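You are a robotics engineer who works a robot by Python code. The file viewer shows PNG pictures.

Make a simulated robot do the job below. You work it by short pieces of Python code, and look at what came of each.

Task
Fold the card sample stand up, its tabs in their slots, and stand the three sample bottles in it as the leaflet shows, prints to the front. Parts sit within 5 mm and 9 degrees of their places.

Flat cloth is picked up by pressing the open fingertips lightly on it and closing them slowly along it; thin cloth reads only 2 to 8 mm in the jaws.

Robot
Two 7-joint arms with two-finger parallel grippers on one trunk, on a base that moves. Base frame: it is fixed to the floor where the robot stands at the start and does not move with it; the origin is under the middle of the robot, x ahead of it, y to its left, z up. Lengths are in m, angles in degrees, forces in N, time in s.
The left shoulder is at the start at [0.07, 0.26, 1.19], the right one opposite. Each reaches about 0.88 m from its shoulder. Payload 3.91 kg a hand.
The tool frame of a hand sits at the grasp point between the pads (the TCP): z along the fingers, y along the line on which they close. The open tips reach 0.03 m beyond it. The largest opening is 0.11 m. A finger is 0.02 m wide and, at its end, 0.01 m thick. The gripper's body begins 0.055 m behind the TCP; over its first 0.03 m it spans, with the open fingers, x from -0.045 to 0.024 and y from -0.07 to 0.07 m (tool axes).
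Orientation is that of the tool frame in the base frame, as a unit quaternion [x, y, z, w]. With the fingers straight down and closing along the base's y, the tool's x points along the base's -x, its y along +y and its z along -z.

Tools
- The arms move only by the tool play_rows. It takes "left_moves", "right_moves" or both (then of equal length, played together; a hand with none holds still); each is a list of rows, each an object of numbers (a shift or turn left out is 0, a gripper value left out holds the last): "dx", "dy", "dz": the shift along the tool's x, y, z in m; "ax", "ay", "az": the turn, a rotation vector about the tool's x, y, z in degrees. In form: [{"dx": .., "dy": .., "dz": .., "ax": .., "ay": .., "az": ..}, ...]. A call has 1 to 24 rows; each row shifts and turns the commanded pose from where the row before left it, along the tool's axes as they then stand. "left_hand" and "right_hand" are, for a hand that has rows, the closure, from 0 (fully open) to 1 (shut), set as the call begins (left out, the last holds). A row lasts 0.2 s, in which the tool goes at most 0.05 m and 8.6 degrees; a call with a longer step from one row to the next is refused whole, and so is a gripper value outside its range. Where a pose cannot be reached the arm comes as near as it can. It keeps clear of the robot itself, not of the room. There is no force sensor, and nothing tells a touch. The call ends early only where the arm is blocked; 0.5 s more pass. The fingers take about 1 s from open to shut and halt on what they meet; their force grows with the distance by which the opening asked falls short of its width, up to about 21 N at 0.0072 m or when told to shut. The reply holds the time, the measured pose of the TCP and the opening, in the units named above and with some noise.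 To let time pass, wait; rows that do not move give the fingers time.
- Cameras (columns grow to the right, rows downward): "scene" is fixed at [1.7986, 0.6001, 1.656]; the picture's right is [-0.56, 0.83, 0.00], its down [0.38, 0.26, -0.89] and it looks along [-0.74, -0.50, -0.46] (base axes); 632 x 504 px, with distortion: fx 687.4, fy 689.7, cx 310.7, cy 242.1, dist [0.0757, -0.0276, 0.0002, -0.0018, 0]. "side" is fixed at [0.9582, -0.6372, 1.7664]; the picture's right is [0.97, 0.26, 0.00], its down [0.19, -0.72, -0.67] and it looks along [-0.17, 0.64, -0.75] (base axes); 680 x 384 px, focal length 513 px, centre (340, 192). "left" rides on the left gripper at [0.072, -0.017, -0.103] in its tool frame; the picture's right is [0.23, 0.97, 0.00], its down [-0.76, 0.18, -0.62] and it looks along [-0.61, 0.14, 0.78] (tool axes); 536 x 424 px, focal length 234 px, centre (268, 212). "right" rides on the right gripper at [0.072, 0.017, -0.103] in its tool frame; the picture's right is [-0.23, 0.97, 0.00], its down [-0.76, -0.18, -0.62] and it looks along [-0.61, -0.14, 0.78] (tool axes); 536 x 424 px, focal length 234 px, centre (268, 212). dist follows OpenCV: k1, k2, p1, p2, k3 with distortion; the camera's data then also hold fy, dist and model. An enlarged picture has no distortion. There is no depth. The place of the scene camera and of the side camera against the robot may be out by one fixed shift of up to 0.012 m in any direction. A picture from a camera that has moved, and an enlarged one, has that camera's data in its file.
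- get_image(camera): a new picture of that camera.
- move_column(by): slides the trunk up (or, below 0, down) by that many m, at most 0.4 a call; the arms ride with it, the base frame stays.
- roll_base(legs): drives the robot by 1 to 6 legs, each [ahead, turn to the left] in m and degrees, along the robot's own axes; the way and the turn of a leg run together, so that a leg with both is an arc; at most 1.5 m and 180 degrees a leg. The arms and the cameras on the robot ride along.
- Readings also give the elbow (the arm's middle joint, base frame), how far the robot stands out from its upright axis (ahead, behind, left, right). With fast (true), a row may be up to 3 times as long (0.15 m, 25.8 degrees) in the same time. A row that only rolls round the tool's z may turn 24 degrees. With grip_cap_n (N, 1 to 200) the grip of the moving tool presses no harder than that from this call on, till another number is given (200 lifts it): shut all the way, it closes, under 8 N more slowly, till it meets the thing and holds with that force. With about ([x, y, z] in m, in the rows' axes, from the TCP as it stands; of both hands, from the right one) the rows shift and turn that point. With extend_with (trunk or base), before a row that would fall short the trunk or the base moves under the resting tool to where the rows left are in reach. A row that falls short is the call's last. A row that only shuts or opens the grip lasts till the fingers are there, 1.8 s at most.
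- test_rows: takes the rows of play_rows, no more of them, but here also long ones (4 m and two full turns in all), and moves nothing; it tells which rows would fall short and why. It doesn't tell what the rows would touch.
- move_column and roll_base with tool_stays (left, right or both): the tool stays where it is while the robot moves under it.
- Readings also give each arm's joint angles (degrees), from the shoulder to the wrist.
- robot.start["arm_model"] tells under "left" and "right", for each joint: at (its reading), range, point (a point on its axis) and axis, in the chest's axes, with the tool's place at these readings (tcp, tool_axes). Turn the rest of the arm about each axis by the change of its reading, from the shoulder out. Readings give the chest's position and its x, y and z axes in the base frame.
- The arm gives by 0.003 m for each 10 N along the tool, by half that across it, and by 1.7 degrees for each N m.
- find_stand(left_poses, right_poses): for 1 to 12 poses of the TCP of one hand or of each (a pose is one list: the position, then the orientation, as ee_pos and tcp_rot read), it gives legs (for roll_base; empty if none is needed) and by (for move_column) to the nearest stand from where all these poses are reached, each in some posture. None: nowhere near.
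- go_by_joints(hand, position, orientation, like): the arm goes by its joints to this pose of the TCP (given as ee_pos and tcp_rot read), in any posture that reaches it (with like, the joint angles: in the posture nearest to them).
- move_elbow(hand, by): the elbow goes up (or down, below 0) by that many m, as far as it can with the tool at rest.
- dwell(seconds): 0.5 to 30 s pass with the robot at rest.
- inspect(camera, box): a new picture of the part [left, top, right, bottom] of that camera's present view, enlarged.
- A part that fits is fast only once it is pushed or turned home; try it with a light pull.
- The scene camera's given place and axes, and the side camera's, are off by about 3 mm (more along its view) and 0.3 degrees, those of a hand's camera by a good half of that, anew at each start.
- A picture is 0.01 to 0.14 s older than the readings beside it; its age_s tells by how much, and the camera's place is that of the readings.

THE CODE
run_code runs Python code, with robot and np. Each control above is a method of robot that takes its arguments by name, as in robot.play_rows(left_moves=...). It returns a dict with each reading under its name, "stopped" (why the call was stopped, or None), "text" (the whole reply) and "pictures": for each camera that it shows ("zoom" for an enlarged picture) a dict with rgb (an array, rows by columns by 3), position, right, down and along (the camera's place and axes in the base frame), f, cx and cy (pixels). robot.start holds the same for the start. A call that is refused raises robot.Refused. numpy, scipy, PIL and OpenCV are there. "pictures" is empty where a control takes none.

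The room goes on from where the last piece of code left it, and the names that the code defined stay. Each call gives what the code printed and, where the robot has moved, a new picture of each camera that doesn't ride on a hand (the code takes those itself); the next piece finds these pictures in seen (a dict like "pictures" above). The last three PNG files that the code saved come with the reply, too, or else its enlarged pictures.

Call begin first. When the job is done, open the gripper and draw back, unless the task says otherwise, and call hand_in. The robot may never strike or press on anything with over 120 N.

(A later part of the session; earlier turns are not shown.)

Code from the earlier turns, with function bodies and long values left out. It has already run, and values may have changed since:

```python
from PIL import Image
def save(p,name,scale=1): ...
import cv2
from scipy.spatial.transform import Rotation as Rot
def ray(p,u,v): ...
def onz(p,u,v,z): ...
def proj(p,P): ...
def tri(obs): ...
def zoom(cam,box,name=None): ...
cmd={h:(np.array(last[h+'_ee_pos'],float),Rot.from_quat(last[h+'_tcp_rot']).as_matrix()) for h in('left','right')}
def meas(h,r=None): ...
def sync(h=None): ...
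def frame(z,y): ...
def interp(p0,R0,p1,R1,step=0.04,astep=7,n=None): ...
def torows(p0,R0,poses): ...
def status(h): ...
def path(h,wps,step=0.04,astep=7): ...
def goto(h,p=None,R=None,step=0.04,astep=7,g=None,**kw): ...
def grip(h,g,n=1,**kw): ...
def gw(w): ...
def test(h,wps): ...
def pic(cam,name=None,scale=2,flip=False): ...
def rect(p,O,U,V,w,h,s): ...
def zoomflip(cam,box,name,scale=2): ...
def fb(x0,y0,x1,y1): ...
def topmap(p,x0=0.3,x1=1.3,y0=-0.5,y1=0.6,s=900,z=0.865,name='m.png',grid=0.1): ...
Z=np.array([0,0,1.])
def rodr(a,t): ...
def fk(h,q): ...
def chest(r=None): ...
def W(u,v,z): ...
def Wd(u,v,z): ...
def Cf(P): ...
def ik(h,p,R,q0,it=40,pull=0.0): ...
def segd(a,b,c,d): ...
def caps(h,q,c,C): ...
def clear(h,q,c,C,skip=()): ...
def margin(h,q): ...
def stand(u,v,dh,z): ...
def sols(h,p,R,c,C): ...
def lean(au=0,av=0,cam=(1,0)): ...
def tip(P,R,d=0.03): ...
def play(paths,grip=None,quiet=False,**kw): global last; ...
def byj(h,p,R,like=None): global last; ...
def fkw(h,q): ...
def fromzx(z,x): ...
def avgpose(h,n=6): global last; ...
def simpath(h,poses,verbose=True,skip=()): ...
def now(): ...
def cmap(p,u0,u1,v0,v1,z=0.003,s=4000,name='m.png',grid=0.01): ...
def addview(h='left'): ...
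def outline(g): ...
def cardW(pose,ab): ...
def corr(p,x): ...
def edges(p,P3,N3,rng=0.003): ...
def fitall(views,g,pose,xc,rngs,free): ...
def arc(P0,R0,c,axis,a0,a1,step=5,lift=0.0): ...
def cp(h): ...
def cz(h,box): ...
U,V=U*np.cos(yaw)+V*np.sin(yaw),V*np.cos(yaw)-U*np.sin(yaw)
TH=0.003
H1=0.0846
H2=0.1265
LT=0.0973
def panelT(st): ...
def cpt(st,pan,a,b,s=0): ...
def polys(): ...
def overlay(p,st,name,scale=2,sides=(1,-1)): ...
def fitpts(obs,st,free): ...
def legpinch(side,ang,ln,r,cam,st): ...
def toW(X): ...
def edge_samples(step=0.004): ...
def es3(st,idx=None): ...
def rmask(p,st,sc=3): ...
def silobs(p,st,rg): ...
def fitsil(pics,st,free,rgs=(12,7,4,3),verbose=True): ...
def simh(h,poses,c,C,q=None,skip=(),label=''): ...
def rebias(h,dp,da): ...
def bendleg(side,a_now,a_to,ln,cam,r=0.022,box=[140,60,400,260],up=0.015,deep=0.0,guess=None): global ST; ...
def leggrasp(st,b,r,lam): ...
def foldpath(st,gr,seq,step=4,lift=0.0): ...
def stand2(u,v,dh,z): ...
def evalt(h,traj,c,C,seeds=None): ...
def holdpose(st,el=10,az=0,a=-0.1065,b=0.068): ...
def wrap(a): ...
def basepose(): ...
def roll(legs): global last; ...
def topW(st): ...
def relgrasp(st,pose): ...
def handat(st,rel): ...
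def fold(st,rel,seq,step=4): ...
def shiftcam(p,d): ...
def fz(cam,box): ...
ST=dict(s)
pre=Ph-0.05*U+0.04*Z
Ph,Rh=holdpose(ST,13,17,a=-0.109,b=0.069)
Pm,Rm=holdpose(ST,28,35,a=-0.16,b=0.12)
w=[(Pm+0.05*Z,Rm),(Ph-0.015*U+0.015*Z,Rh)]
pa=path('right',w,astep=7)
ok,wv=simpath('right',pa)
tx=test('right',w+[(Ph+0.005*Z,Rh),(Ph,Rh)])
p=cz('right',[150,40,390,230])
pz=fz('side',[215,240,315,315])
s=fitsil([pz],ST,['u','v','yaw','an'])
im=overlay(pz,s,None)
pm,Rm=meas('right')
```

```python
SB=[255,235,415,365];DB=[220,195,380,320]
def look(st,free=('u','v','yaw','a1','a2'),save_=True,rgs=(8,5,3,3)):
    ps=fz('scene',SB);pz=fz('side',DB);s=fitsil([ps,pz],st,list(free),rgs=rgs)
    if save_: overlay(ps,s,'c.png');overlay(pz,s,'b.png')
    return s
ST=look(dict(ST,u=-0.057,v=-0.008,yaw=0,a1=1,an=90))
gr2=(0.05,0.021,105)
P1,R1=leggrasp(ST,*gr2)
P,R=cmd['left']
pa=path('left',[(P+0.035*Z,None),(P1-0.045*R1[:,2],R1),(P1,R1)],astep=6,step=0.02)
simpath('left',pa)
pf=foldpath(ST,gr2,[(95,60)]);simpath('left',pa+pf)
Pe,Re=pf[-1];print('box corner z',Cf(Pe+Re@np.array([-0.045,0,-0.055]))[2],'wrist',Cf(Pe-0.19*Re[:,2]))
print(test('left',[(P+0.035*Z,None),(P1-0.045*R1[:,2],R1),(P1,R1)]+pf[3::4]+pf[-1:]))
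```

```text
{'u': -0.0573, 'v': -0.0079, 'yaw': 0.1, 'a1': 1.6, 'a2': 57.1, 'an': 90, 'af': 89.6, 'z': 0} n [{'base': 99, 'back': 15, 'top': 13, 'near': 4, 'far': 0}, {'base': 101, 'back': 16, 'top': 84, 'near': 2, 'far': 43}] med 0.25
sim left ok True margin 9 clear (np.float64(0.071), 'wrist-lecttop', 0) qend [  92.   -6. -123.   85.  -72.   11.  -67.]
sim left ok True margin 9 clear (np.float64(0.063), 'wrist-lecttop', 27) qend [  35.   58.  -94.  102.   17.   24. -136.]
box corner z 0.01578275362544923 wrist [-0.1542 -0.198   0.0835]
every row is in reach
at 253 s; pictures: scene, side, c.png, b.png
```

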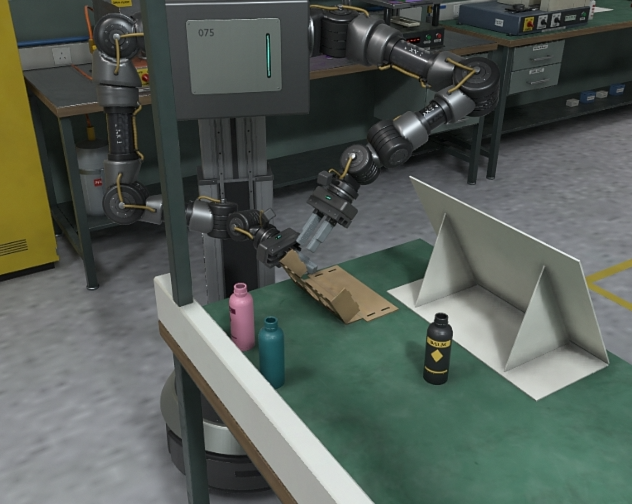

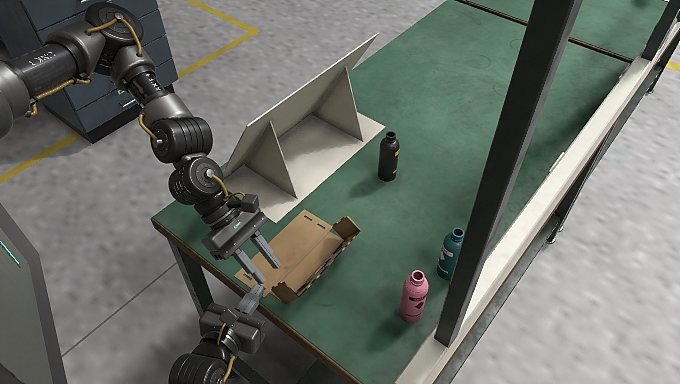

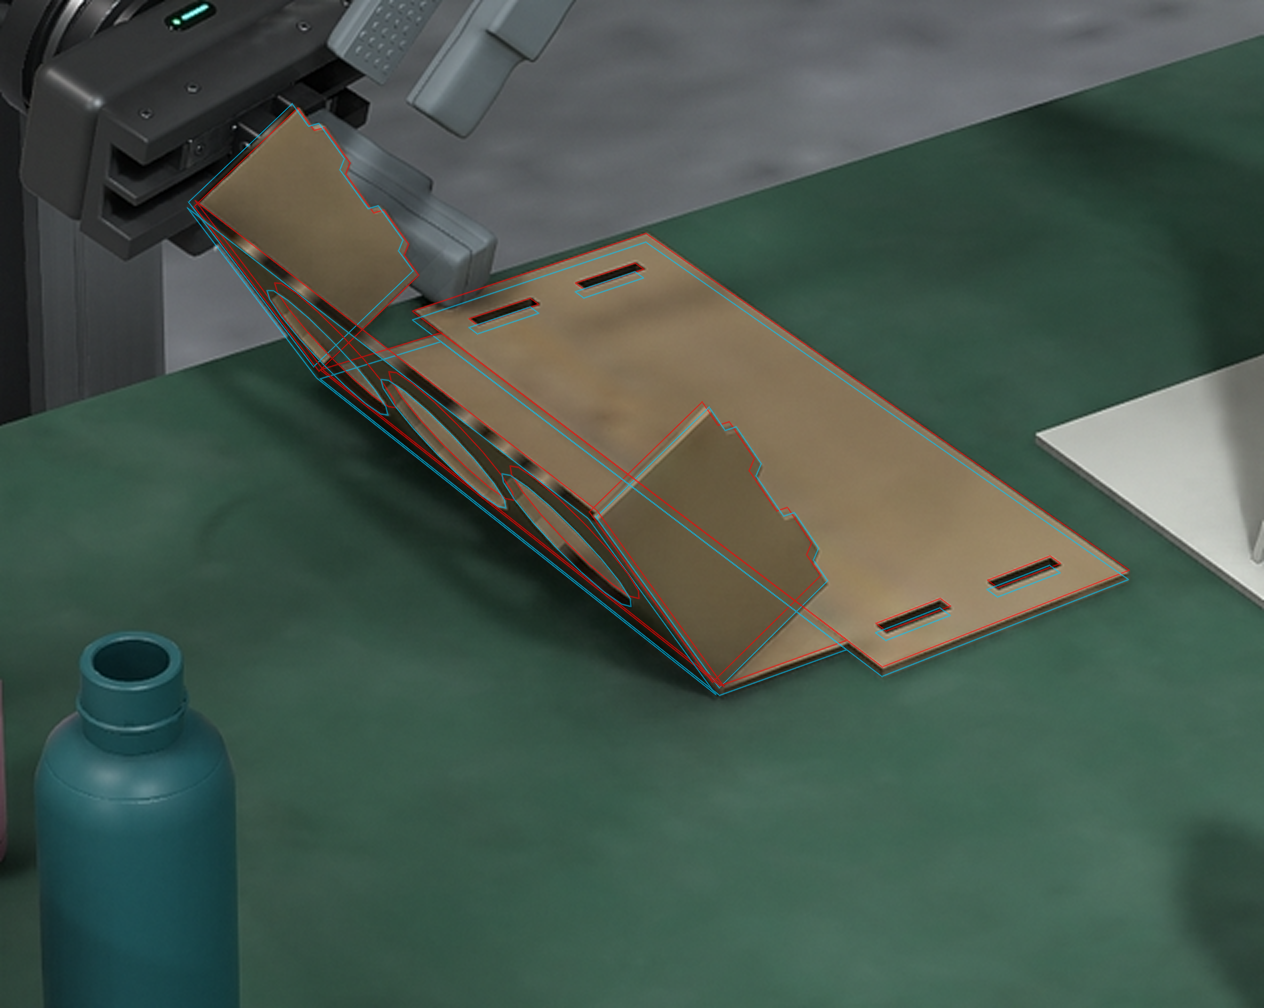

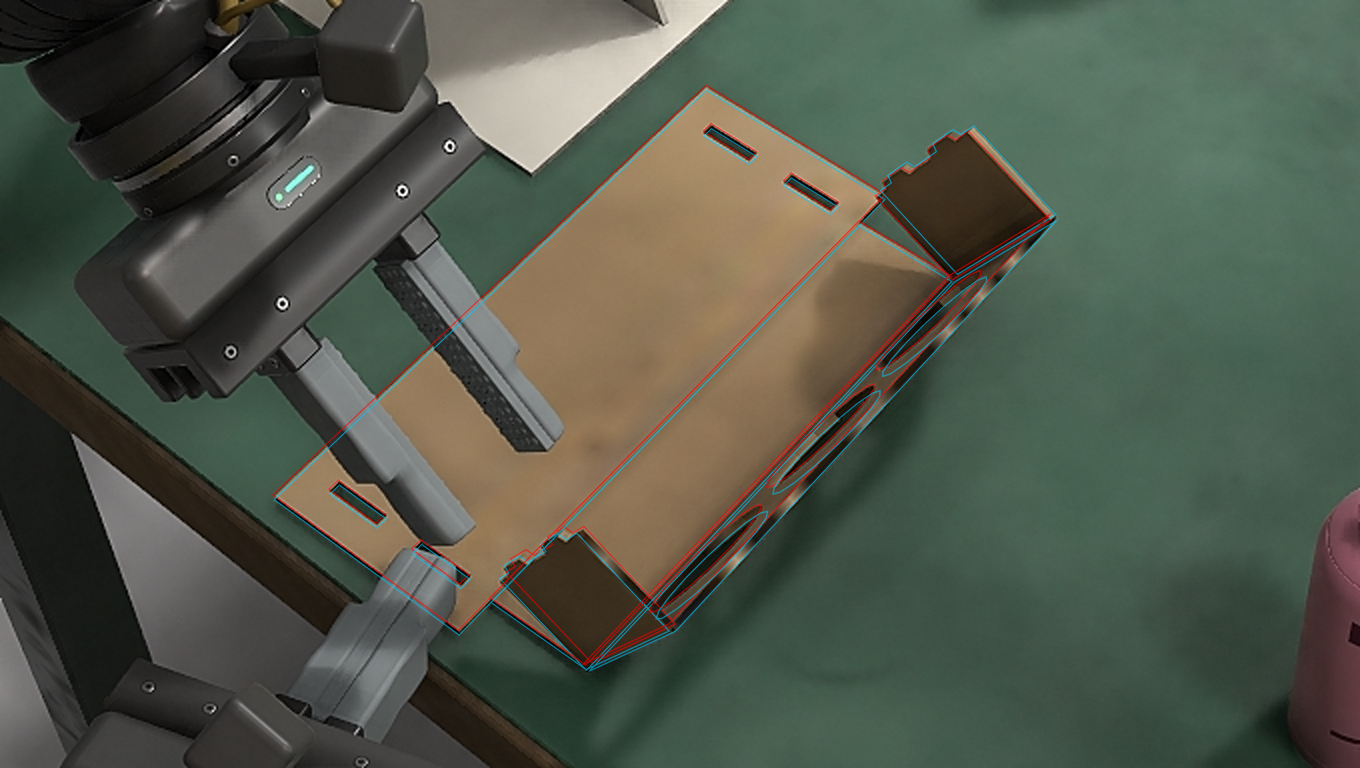

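```python
goto('right',Ph+0.004*Z,Rh,quiet=True)
Ph=Ph+0.003*U
goto('right',Ph+0.004*Z,Rh);goto('right',Ph-0.0025*Z,Rh,step=0.003)
ST=look(ST,save_=False)
ps=fz('scene',[290,255,330,287]);im=overlay(ps,ST,None)
pm,Rm=meas('right')
for x in(-0.01,0.01):
    for y in(-0.01,0.01):
        uv=proj(ps,pm+Rm@np.array([x,y,0.03]))*2;cv2.drawMarker(im,(int(uv[0]),int(uv[1])),(255,255,0),0,14,1)
        print(Cf(pm+Rm@np.array([x,y,0.03]))-[ST['u'],ST['v'],0])
Image.fromarray(im).save('b.png')
p=cz('left',[150,40,390,230]);s=fitsil([p],ST,['u','v','z']);overlay(p,s,'a.png')
```

```text
right t 253.9 pos [ 0.6527 -0.1839  0.8735] err mm [ 0.3 -0.3 -0.3] ang [0.  0.3 0.1] w 0.0 q [13.9, 8.2, -82.1, 92.4, 37.4, -19.6, -165.2]
right t 254.8 pos [ 0.6534 -0.1834  0.8689] err mm [1.  0.2 1.6] ang [0.3 0.3 0.1] w 0.0 q [13.8, 7.9, -82.2, 91.1, 37.3, -18.5, -164.7]
{'u': -0.0572, 'v': -0.0079, 'yaw': 0.1, 'a1': 1.7, 'a2': 56.9, 'an': 90, 'af': 89.6, 'z': 0} n [{'base': 98, 'back': 25, 'top': 18, 'near': 4, 'far': 0}, {'base': 98, 'back': 16, 'top': 92, 'near': 2, 'far': 42}] med 0.27
[-0.1083  0.0585  0.0023]
[-0.1025  0.0776  0.0022]
[-0.104   0.0573  0.0218]
[-0.0982  0.0765  0.0217]
{'u': -0.0577, 'v': -0.0087, 'yaw': 0.1, 'a1': 1.7, 'a2': 56.9, 'an': 90, 'af': 89.6, 'z': 0.0001} n [{'base': 12, 'back': 4, 'top': 63, 'near': 20, 'far': 0}] med 0.55
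at 255 s; pictures: scene, side, b.png, a.png
```

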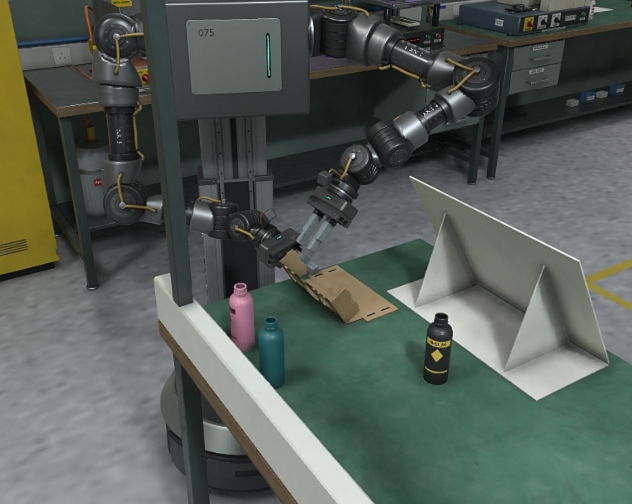

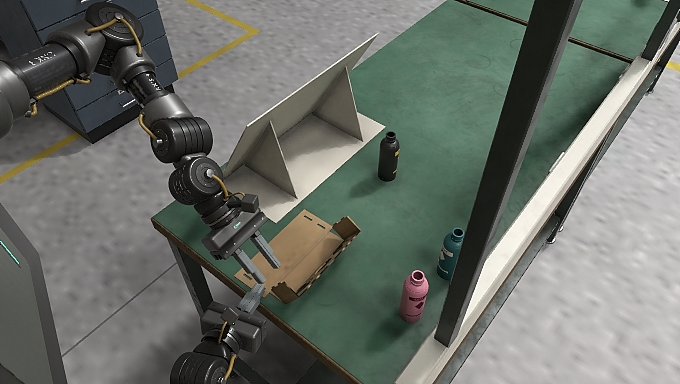

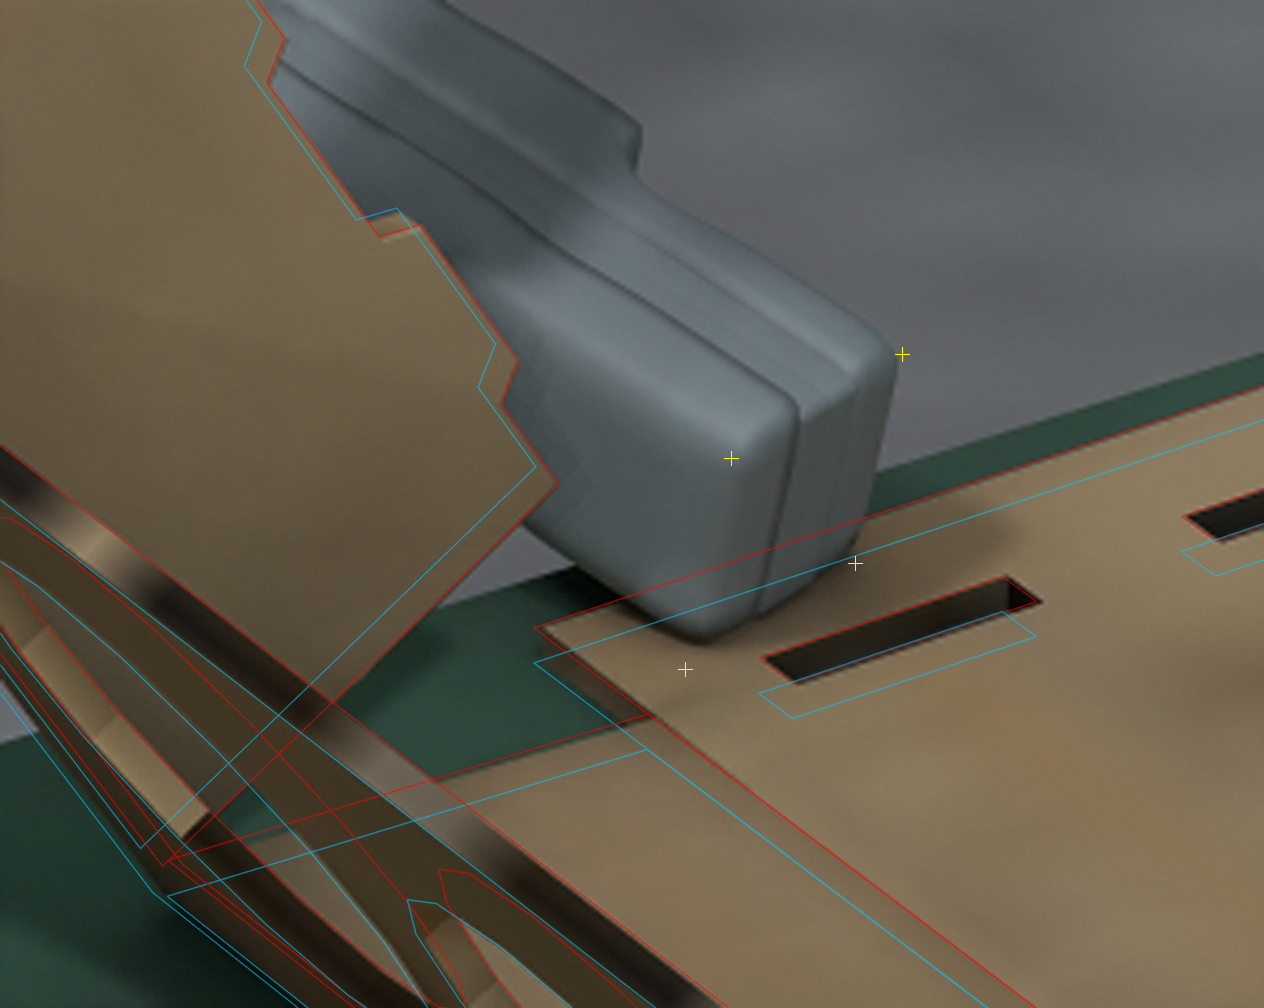

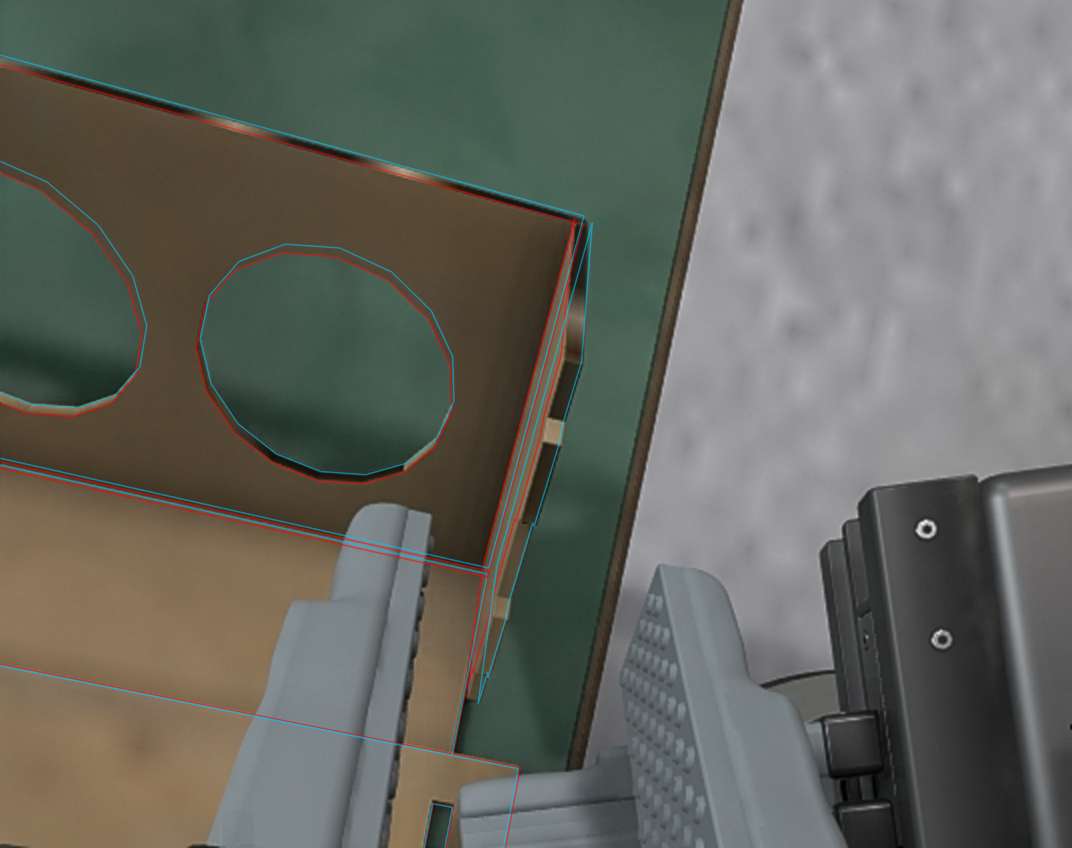

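```python
goto('right',Ph+0.004*Z,Rh,quiet=True)
Ph=Ph-0.0015*U
goto('right',Ph+0.004*Z,Rh,quiet=True);goto('right',Ph-0.003*Z,Rh,step=0.003)
pm,Rm=meas('right');print(Cf(pm+Rm@np.array([0.01,0.01,0.03]))-[ST['u'],ST['v'],0],Cf(pm+Rm@np.array([0.01,-0.01,0.03]))-[ST['u'],ST['v'],0])
P1,R1=leggrasp(ST,*gr2)
P,R=cmd['left']
pa=path('left',[(P+0.035*Z,None),(P1-0.045*R1[:,2],R1),(P1,R1)],astep=6,step=0.02)
assert play({'left':pa})
p=cz('left',[150,40,390,230]);s=fitsil([p],ST,['u','v','z']);overlay(p,s,'a.png')
pm,Rm=meas('left');print('hand in top frame',relgrasp(s,(pm,Rm))[0],'wanted',relgrasp(ST,(P1,R1))[0])
```

```text
right t 256.9 pos [ 0.6533 -0.1851  0.8695] err mm [ 1.5 -0.1  2.7] ang [0.2 0.4 0.1] w 0.0 q [13.6, 8.2, -82.2, 91.5, 37.4, -18.5, -164.8]
[-0.0998  0.077   0.0222] [-0.1057  0.0579  0.0224]
left t 260.3 pos [ 0.7286 -0.1779  0.9344] err mm [ 0.6 -0.3 -1. ] ang [-0.3  0.2 -0.1] w 0.0305 q [94.0, -7.5, -126.7, 86.0, -67.9, 13.7, -65.6]
{'u': -0.0567, 'v': -0.0083, 'yaw': 0.1, 'a1': 1.7, 'a2': 56.9, 'an': 90, 'af': 89.6, 'z': 0.0001} n [{'base': 54, 'back': 0, 'top': 42, 'near': 10, 'far': 0}] med 0.22
hand in top frame [-0.0979  0.2051  0.0272] wanted [-0.0973  0.2055  0.0288]
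at 260 s; pictures: scene, side, a.png
```

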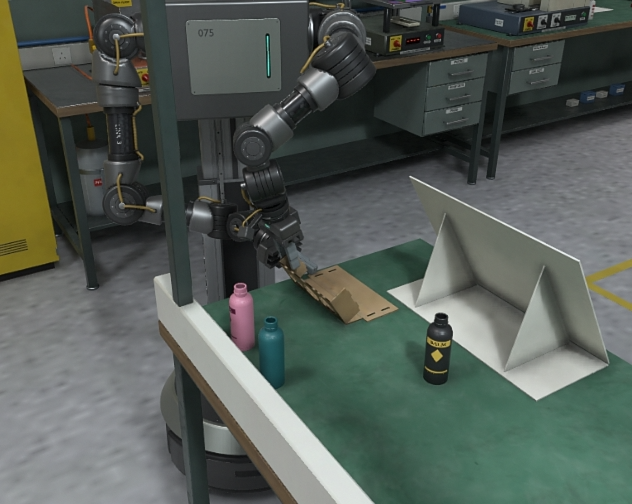

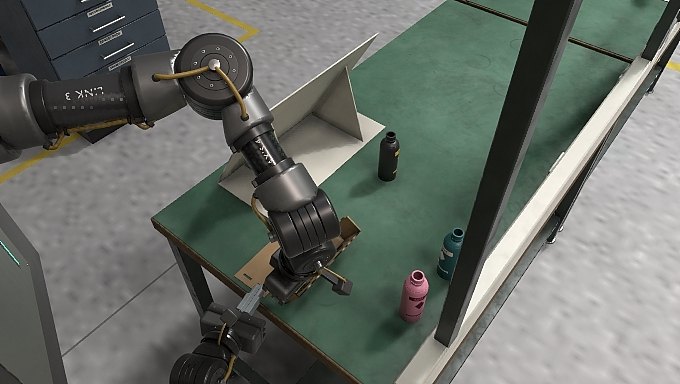

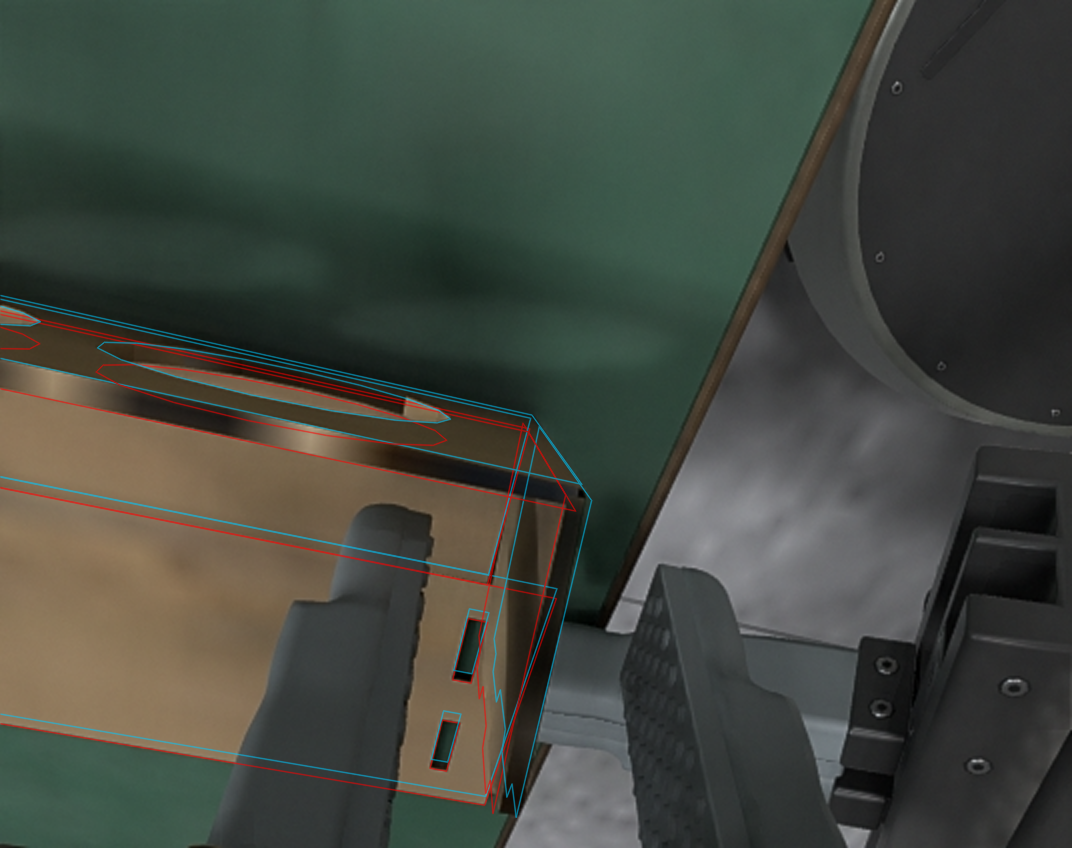

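```python
grip('left',1.0,n=3)
ST.update(u=-0.0572,v=-0.008)
s=look(ST,save_=False)
rel=relgrasp(ST,(meas('left')[0],cmd['left'][1]));print(rel[0])
play({'left':fold(ST,rel,[(45,58)],step=3)});status('right');now()
s=look(dict(ST,a1=44,a2=58))
```

```text
left t 261.5 pos [ 0.7284 -0.1779  0.9345] err mm [ 0.4 -0.3 -0.9] ang [-0.1 -0.1 -0.2] w 0.0024 q [94.0, -7.6, -126.7, 86.1, -67.9, 13.6, -65.5]
{'u': -0.0568, 'v': -0.0071, 'yaw': 0.6, 'a1': 1.4, 'a2': 57.1, 'an': 90, 'af': 89.6, 'z': 0} n [{'base': 99, 'back': 19, 'top': 11, 'near': 4, 'far': 0}, {'base': 53, 'back': 4, 'top': 76, 'near': 2, 'far': 25}] med 0.31
[-0.0975  0.205   0.0278]
left t 264.9 pos [ 0.6578 -0.1495  0.9506] err mm [-2.1  0.2 -1.1] ang [ 0.   0.  -0.1] w 0.0024 q [88.1, 36.2, -121.2, 122.5, -33.3, -22.9, -85.4]
right t 264.9 pos [ 0.6508 -0.1854  0.8711] err mm [-1.  -0.4  4.3] ang [ 0.7 -0.   0.2] w 0.0 q [14.0, 8.2, -82.9, 91.5, 38.1, -18.3, -164.8]
left clear (np.float64(0.07138737803908729), 'wrist-lecttop') elbow [-0.0674 -0.2576  0.4419]
right clear (np.float64(0.24941517785954034), 'body-pink') elbow [-0.5639  0.344   0.1028]
{'u': -0.0557, 'v': -0.0127, 'yaw': 0.3, 'a1': 36.3, 'a2': 66.8, 'an': 90, 'af': 89.6, 'z': 0} n [{'base': 25, 'back': 11, 'top': 16, 'near': 0, 'far': 0}, {'base': 79, 'back': 57, 'top': 71, 'near': 0, 'far': 38}] med 0.26
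at 265 s; pictures: scene, side, c.png, b.png
```

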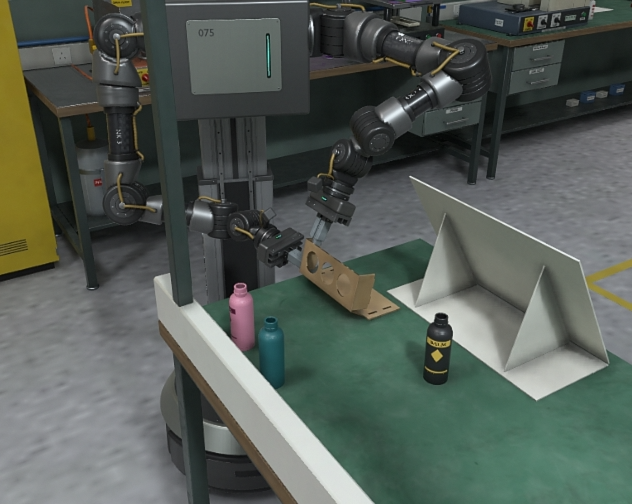

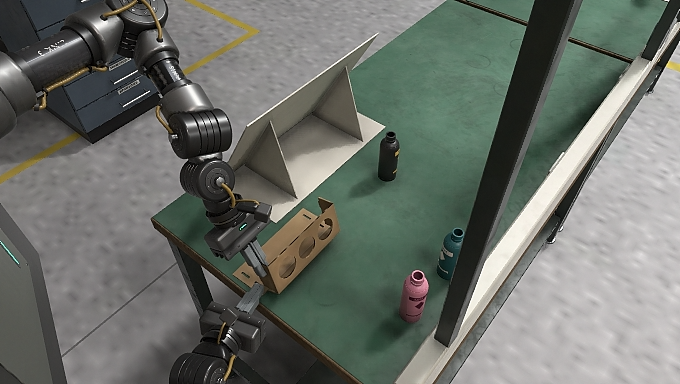

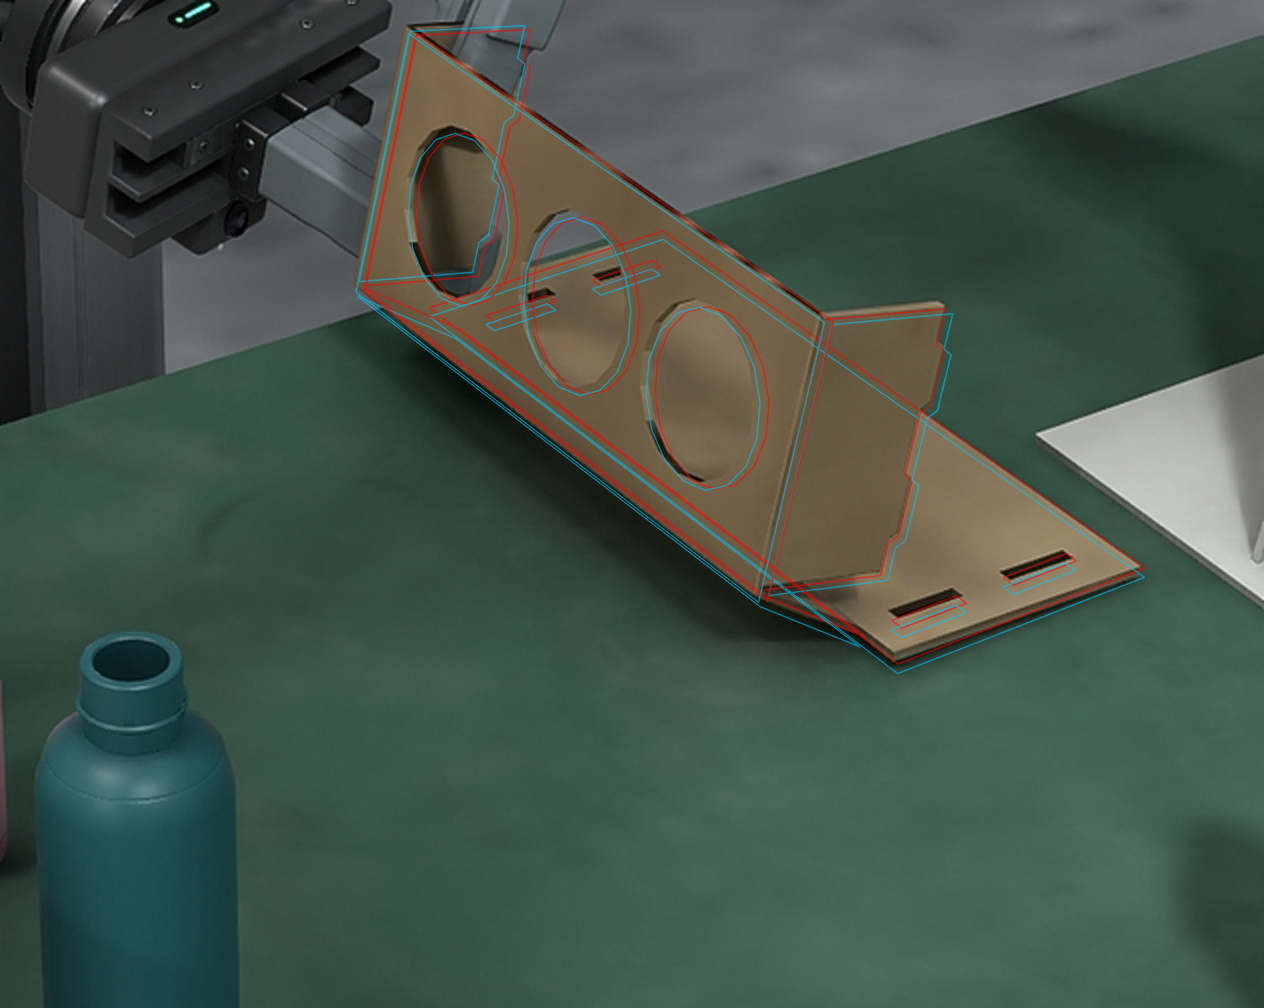

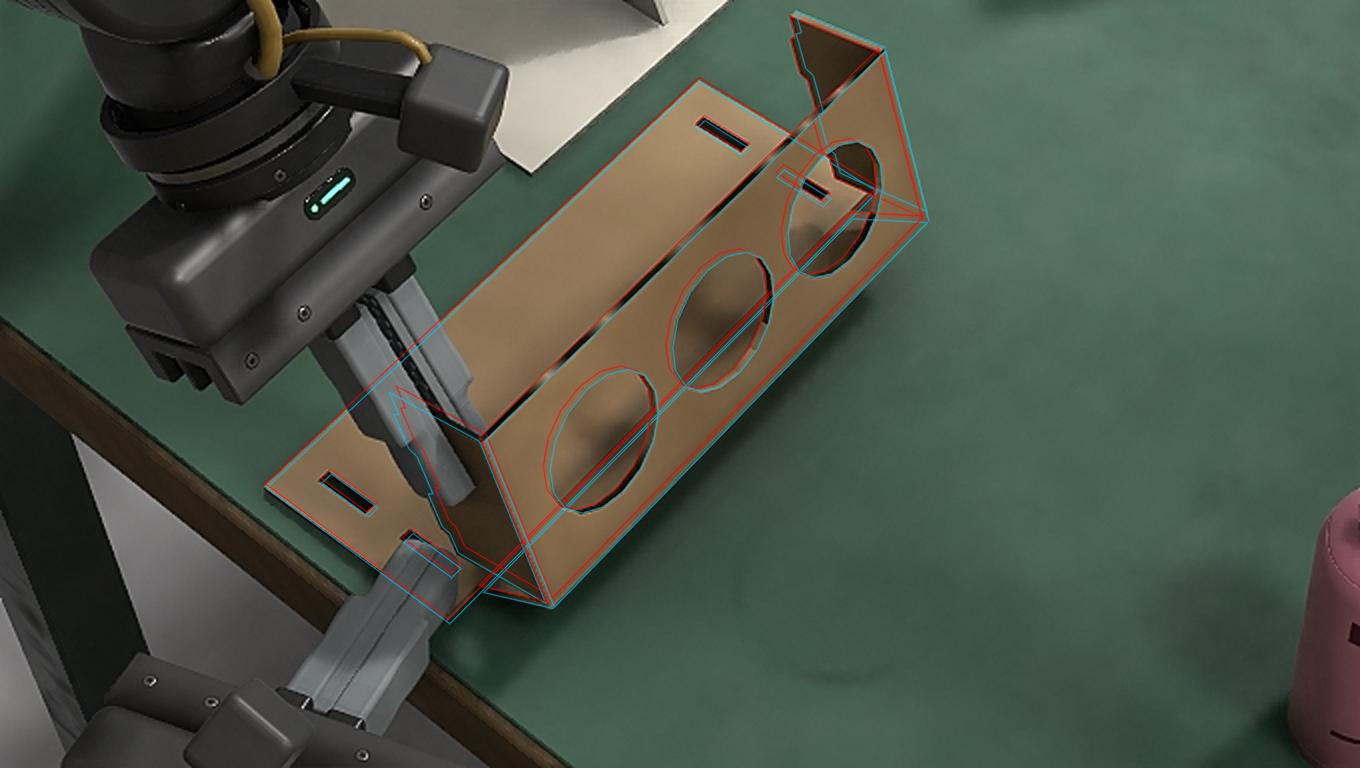

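```python
def panelT(st):
    def rot(axis,ang,c):
        R=rodr(np.array(axis,float),np.radians(ang));M=np.eye(4);M[:3,:3]=R;M[:3,3]=np.array(c)-R@np.array(c);return M
    B=rot((0,0,1),st['yaw'],(0,0,0));B[:3,3]=(st['u'],st['v'],TH/2+st.get('z',0))
    B=B@rot((0,1,0),-st.get('roll',0),(-LT,0,0))@rot((1,0,0),st.get('a0',0),(0,0,0))
    K=B@rot((1,0,0),st['a1'],(0,H1,0));T=K@rot((1,0,0),st['a2'],(0,H2,0))
    return dict(base=B,back=K,top=T,near=T@rot((0,1,0),st['an'],(-LT,0,0)),far=T@rot((0,1,0),-st['af'],(LT,0,0)))
FR=('u','v','yaw','a1','a2','a0','roll','z')
s=look(dict(s,a0=2,a1=38,a2=62,v=-0.01,roll=0),FR,rgs=(10,6,4,3,3))
print('grasp now',relgrasp(s,meas('left'))[0],rel[0],np.degrees(Rot.from_matrix(relgrasp(s,meas('left'))[1]@rel[1].T).as_rotvec()))
p=cz('right',[150,40,390,230]);save(p,'a.png',2)
```

```text
{'u': -0.0568, 'v': -0.0125, 'yaw': 0.5, 'a1': 32.5, 'a2': 68.4, 'an': 90, 'af': 89.6, 'z': 0.0003, 'a0': 1.9, 'roll': 0.0} n [{'base': 56, 'back': 32, 'top': 15, 'near': 1, 'far': 16}, {'base': 85, 'back': 59, 'top': 67, 'near': 0, 'far': 38}] med 0.2
grasp now [-0.0979  0.2071  0.0292] [-0.0975  0.205   0.0278] [ 0.1137 -0.2973  0.0226]
at 265 s; pictures: c.png, b.png, a.png
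```

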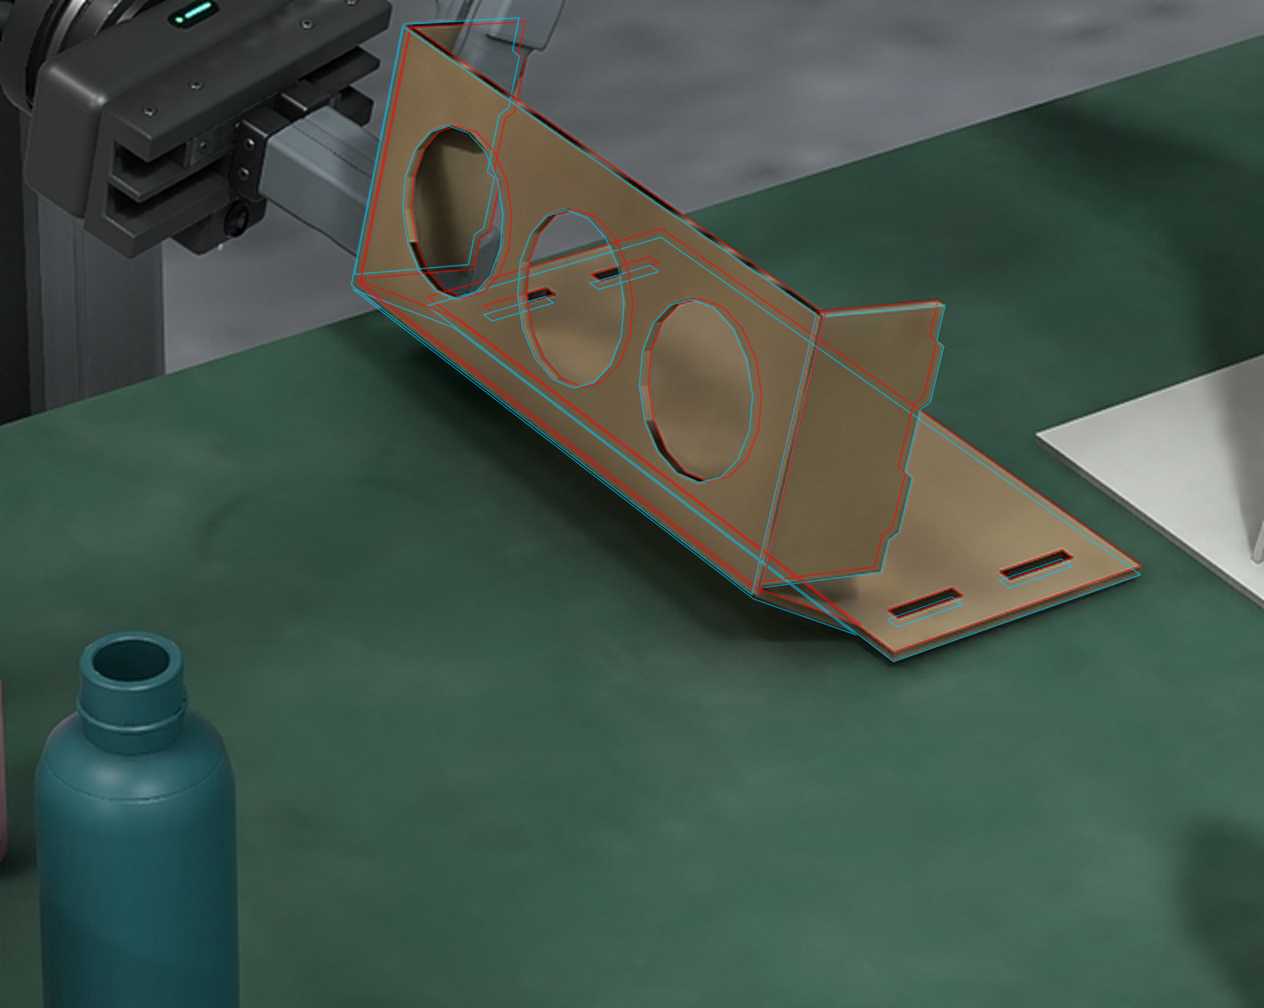

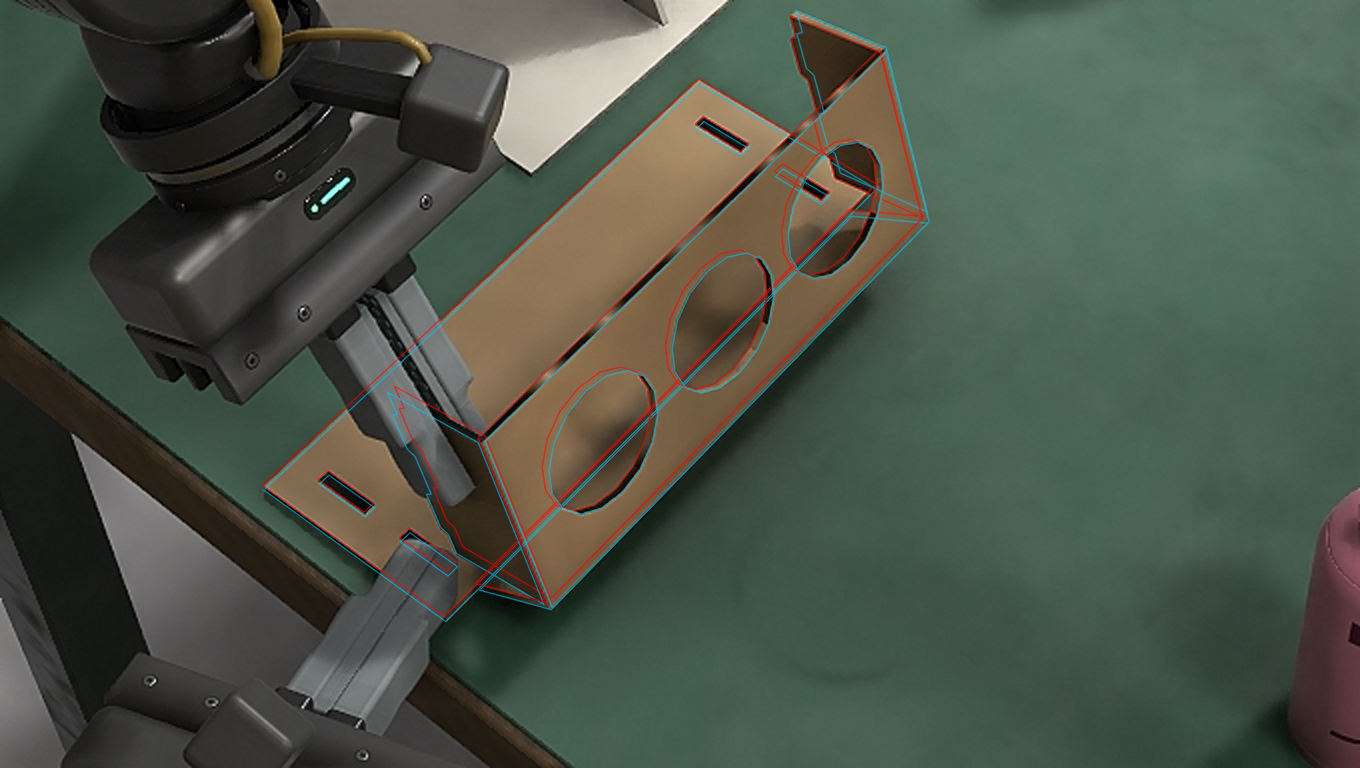

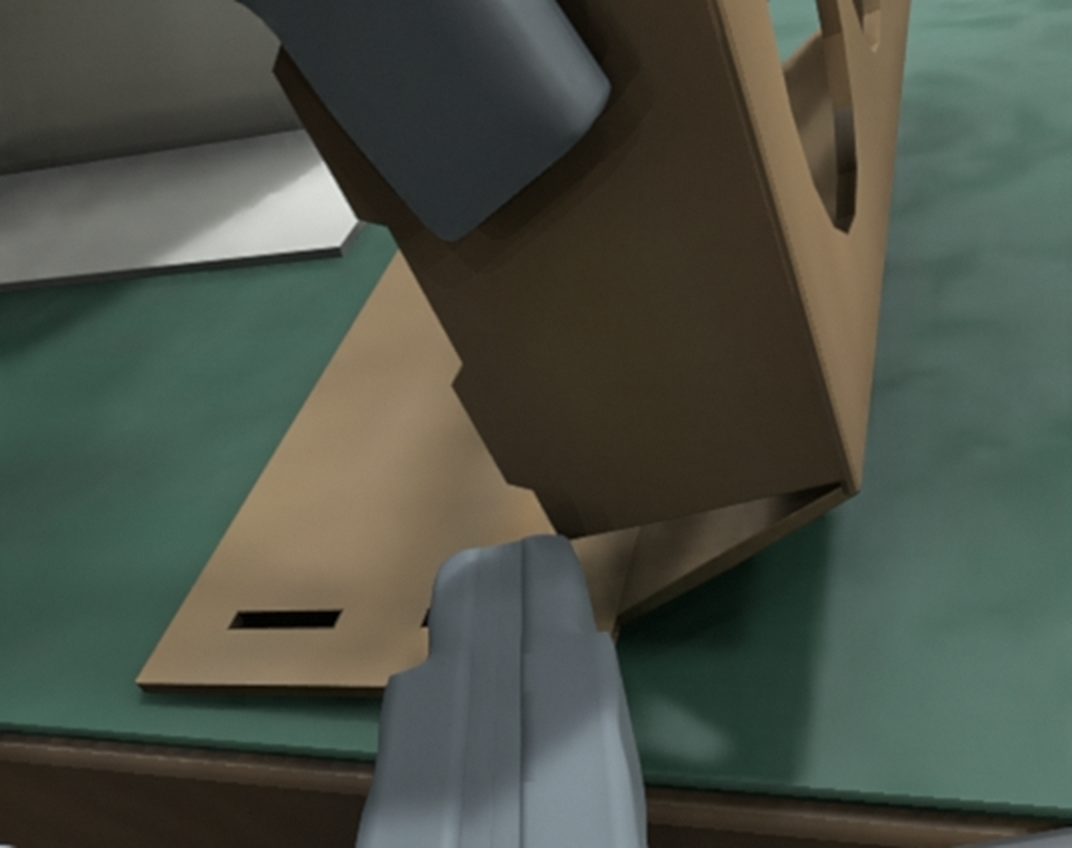

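```python
S4=dict(s)
goto('right',cmd['right'][0]-0.003*Z,step=0.0015);status('left')
s=look(s,FR,save_=False)
print('grasp now',relgrasp(s,meas('left'))[0],np.degrees(Rot.from_matrix(relgrasp(s,meas('left'))[1]@rel[1].T).as_rotvec()))
```

```text
right t 265.5 pos [ 0.6521 -0.1845  0.8689] err mm [0.3 0.5 5.1] ang [1.1 0.  0.1] w 0.0 q [14.0, 8.1, -82.9, 90.9, 38.1, -17.6, -164.6]
left t 265.5 pos [ 0.6586 -0.1514  0.9503] err mm [-1.3 -1.7 -1.4] ang [0.3 0.6 0.1] w 0.0024 q [88.3, 35.8, -121.3, 122.4, -33.8, -22.9, -85.0]
{'u': -0.0567, 'v': -0.0127, 'yaw': 0.4, 'a1': 34.1, 'a2': 67.5, 'an': 90, 'af': 89.6, 'z': 0.0003, 'a0': 1.0, 'roll': 0.1} n [{'base': 56, 'back': 27, 'top': 15, 'near': 1, 'far': 16}, {'base': 84, 'back': 57, 'top': 70, 'near': 0, 'far': 38}] med 0.17
grasp now [-0.0995  0.2071  0.0277] [-0.2481 -0.3808  0.0656]
at 266 s; pictures: scene, side, 317_zoom.png, 318_zoom.png
```

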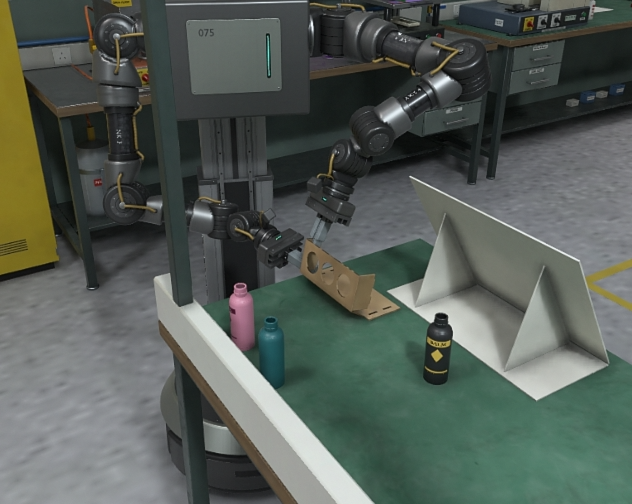

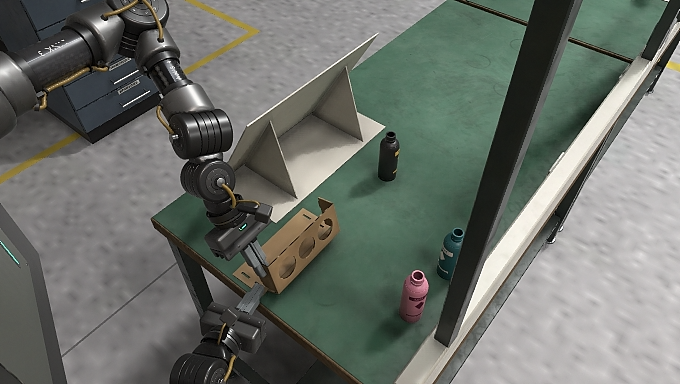

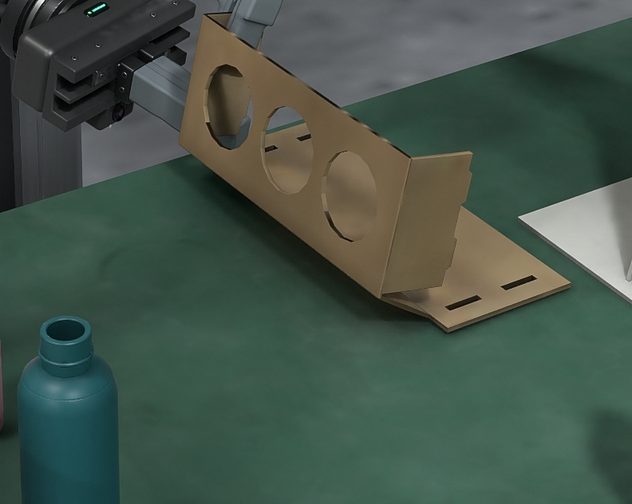

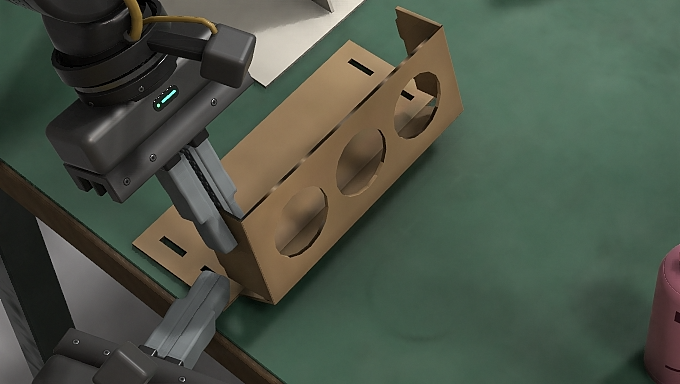

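```python
def look(st,free=FR,save_=False,rgs=(8,5,3,3)):
    global ps,pz
    ps=fz('scene',SB);pz=fz('side',DB);s=fitsil([ps,pz],st,list(free),rgs=rgs,verbose=False)
    print({k:round(s[k]*1000,1) if k in('u','v','z') else round(s[k],1) for k in s})
    if save_: overlay(ps,s,'c.png');overlay(pz,s,'b.png')
    return s
def errs():
    for h in('left','right'):
        p,R=meas(h);pc,Rc=cmd[h];M=np.stack([U,V,Z],0)
        print('  ',h,'err uvz',np.round(M@(p-pc)*1000,1),'ang',np.round(M@np.degrees(Rot.from_matrix(R@Rc.T).as_rotvec()),1),end='')
    print()
def foldstep(s,rel,a1,a2,step=2,dz=0.0):
    t=dict(s,a0=0,roll=0,z=dz)
    pa=fold(dict(t,a1=s['a1']+s.get('a0',0)),rel,[(a1,a2)],step=step)
    ok=play({'left':pa},quiet=True);assert ok
    s2=look(dict(t,a1=a1,a2=a2,z=0));errs()
    r2=relgrasp(s2,meas('left'));print('   grasp',np.round(r2[0]*1000,1),np.round(np.degrees(Rot.from_matrix(r2[1]@rel[1].T).as_rotvec()),1))
    return s2,r2
rel=(np.array([-0.0978,0.2068,0.0284]),rel[1])
s,r2=foldstep(s,rel,42,68)
s,r2=foldstep(s,rel,55,68)
overlay(ps,s,'c.png');
```

```text
{'u': -56.8, 'v': -13.5, 'yaw': 0.4, 'a1': 40.6, 'a2': 68.7, 'an': 90, 'af': 89.6, 'z': 0.3, 'a0': 0.1, 'roll': -0.1}
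   left err uvz [-0.6 -0.9 -0.3] ang [ 0.1  0.3 -0.1]   right err uvz [ 1.4 -1.3  5.3] ang [0.4 0.9 0. ]
   grasp [-98.4 206.7  29.9] [0.4 0.2 0.3]
{'u': -57.1, 'v': -16.0, 'yaw': 0.6, 'a1': 51.6, 'a2': 70.6, 'an': 90, 'af': 89.6, 'z': 0.2, 'a0': 0.2, 'roll': 0.0}
   left err uvz [-0.5 -1.8 -0.6] ang [0.3 0.2 0.3]   right err uvz [ 1.3 -1.4  5.3] ang [0.4 0.8 0.3]
   grasp [-97.8 207.1  29.7] [ 0.3 -0.4  0.4]
at 269 s; pictures: scene, side, c.png
```

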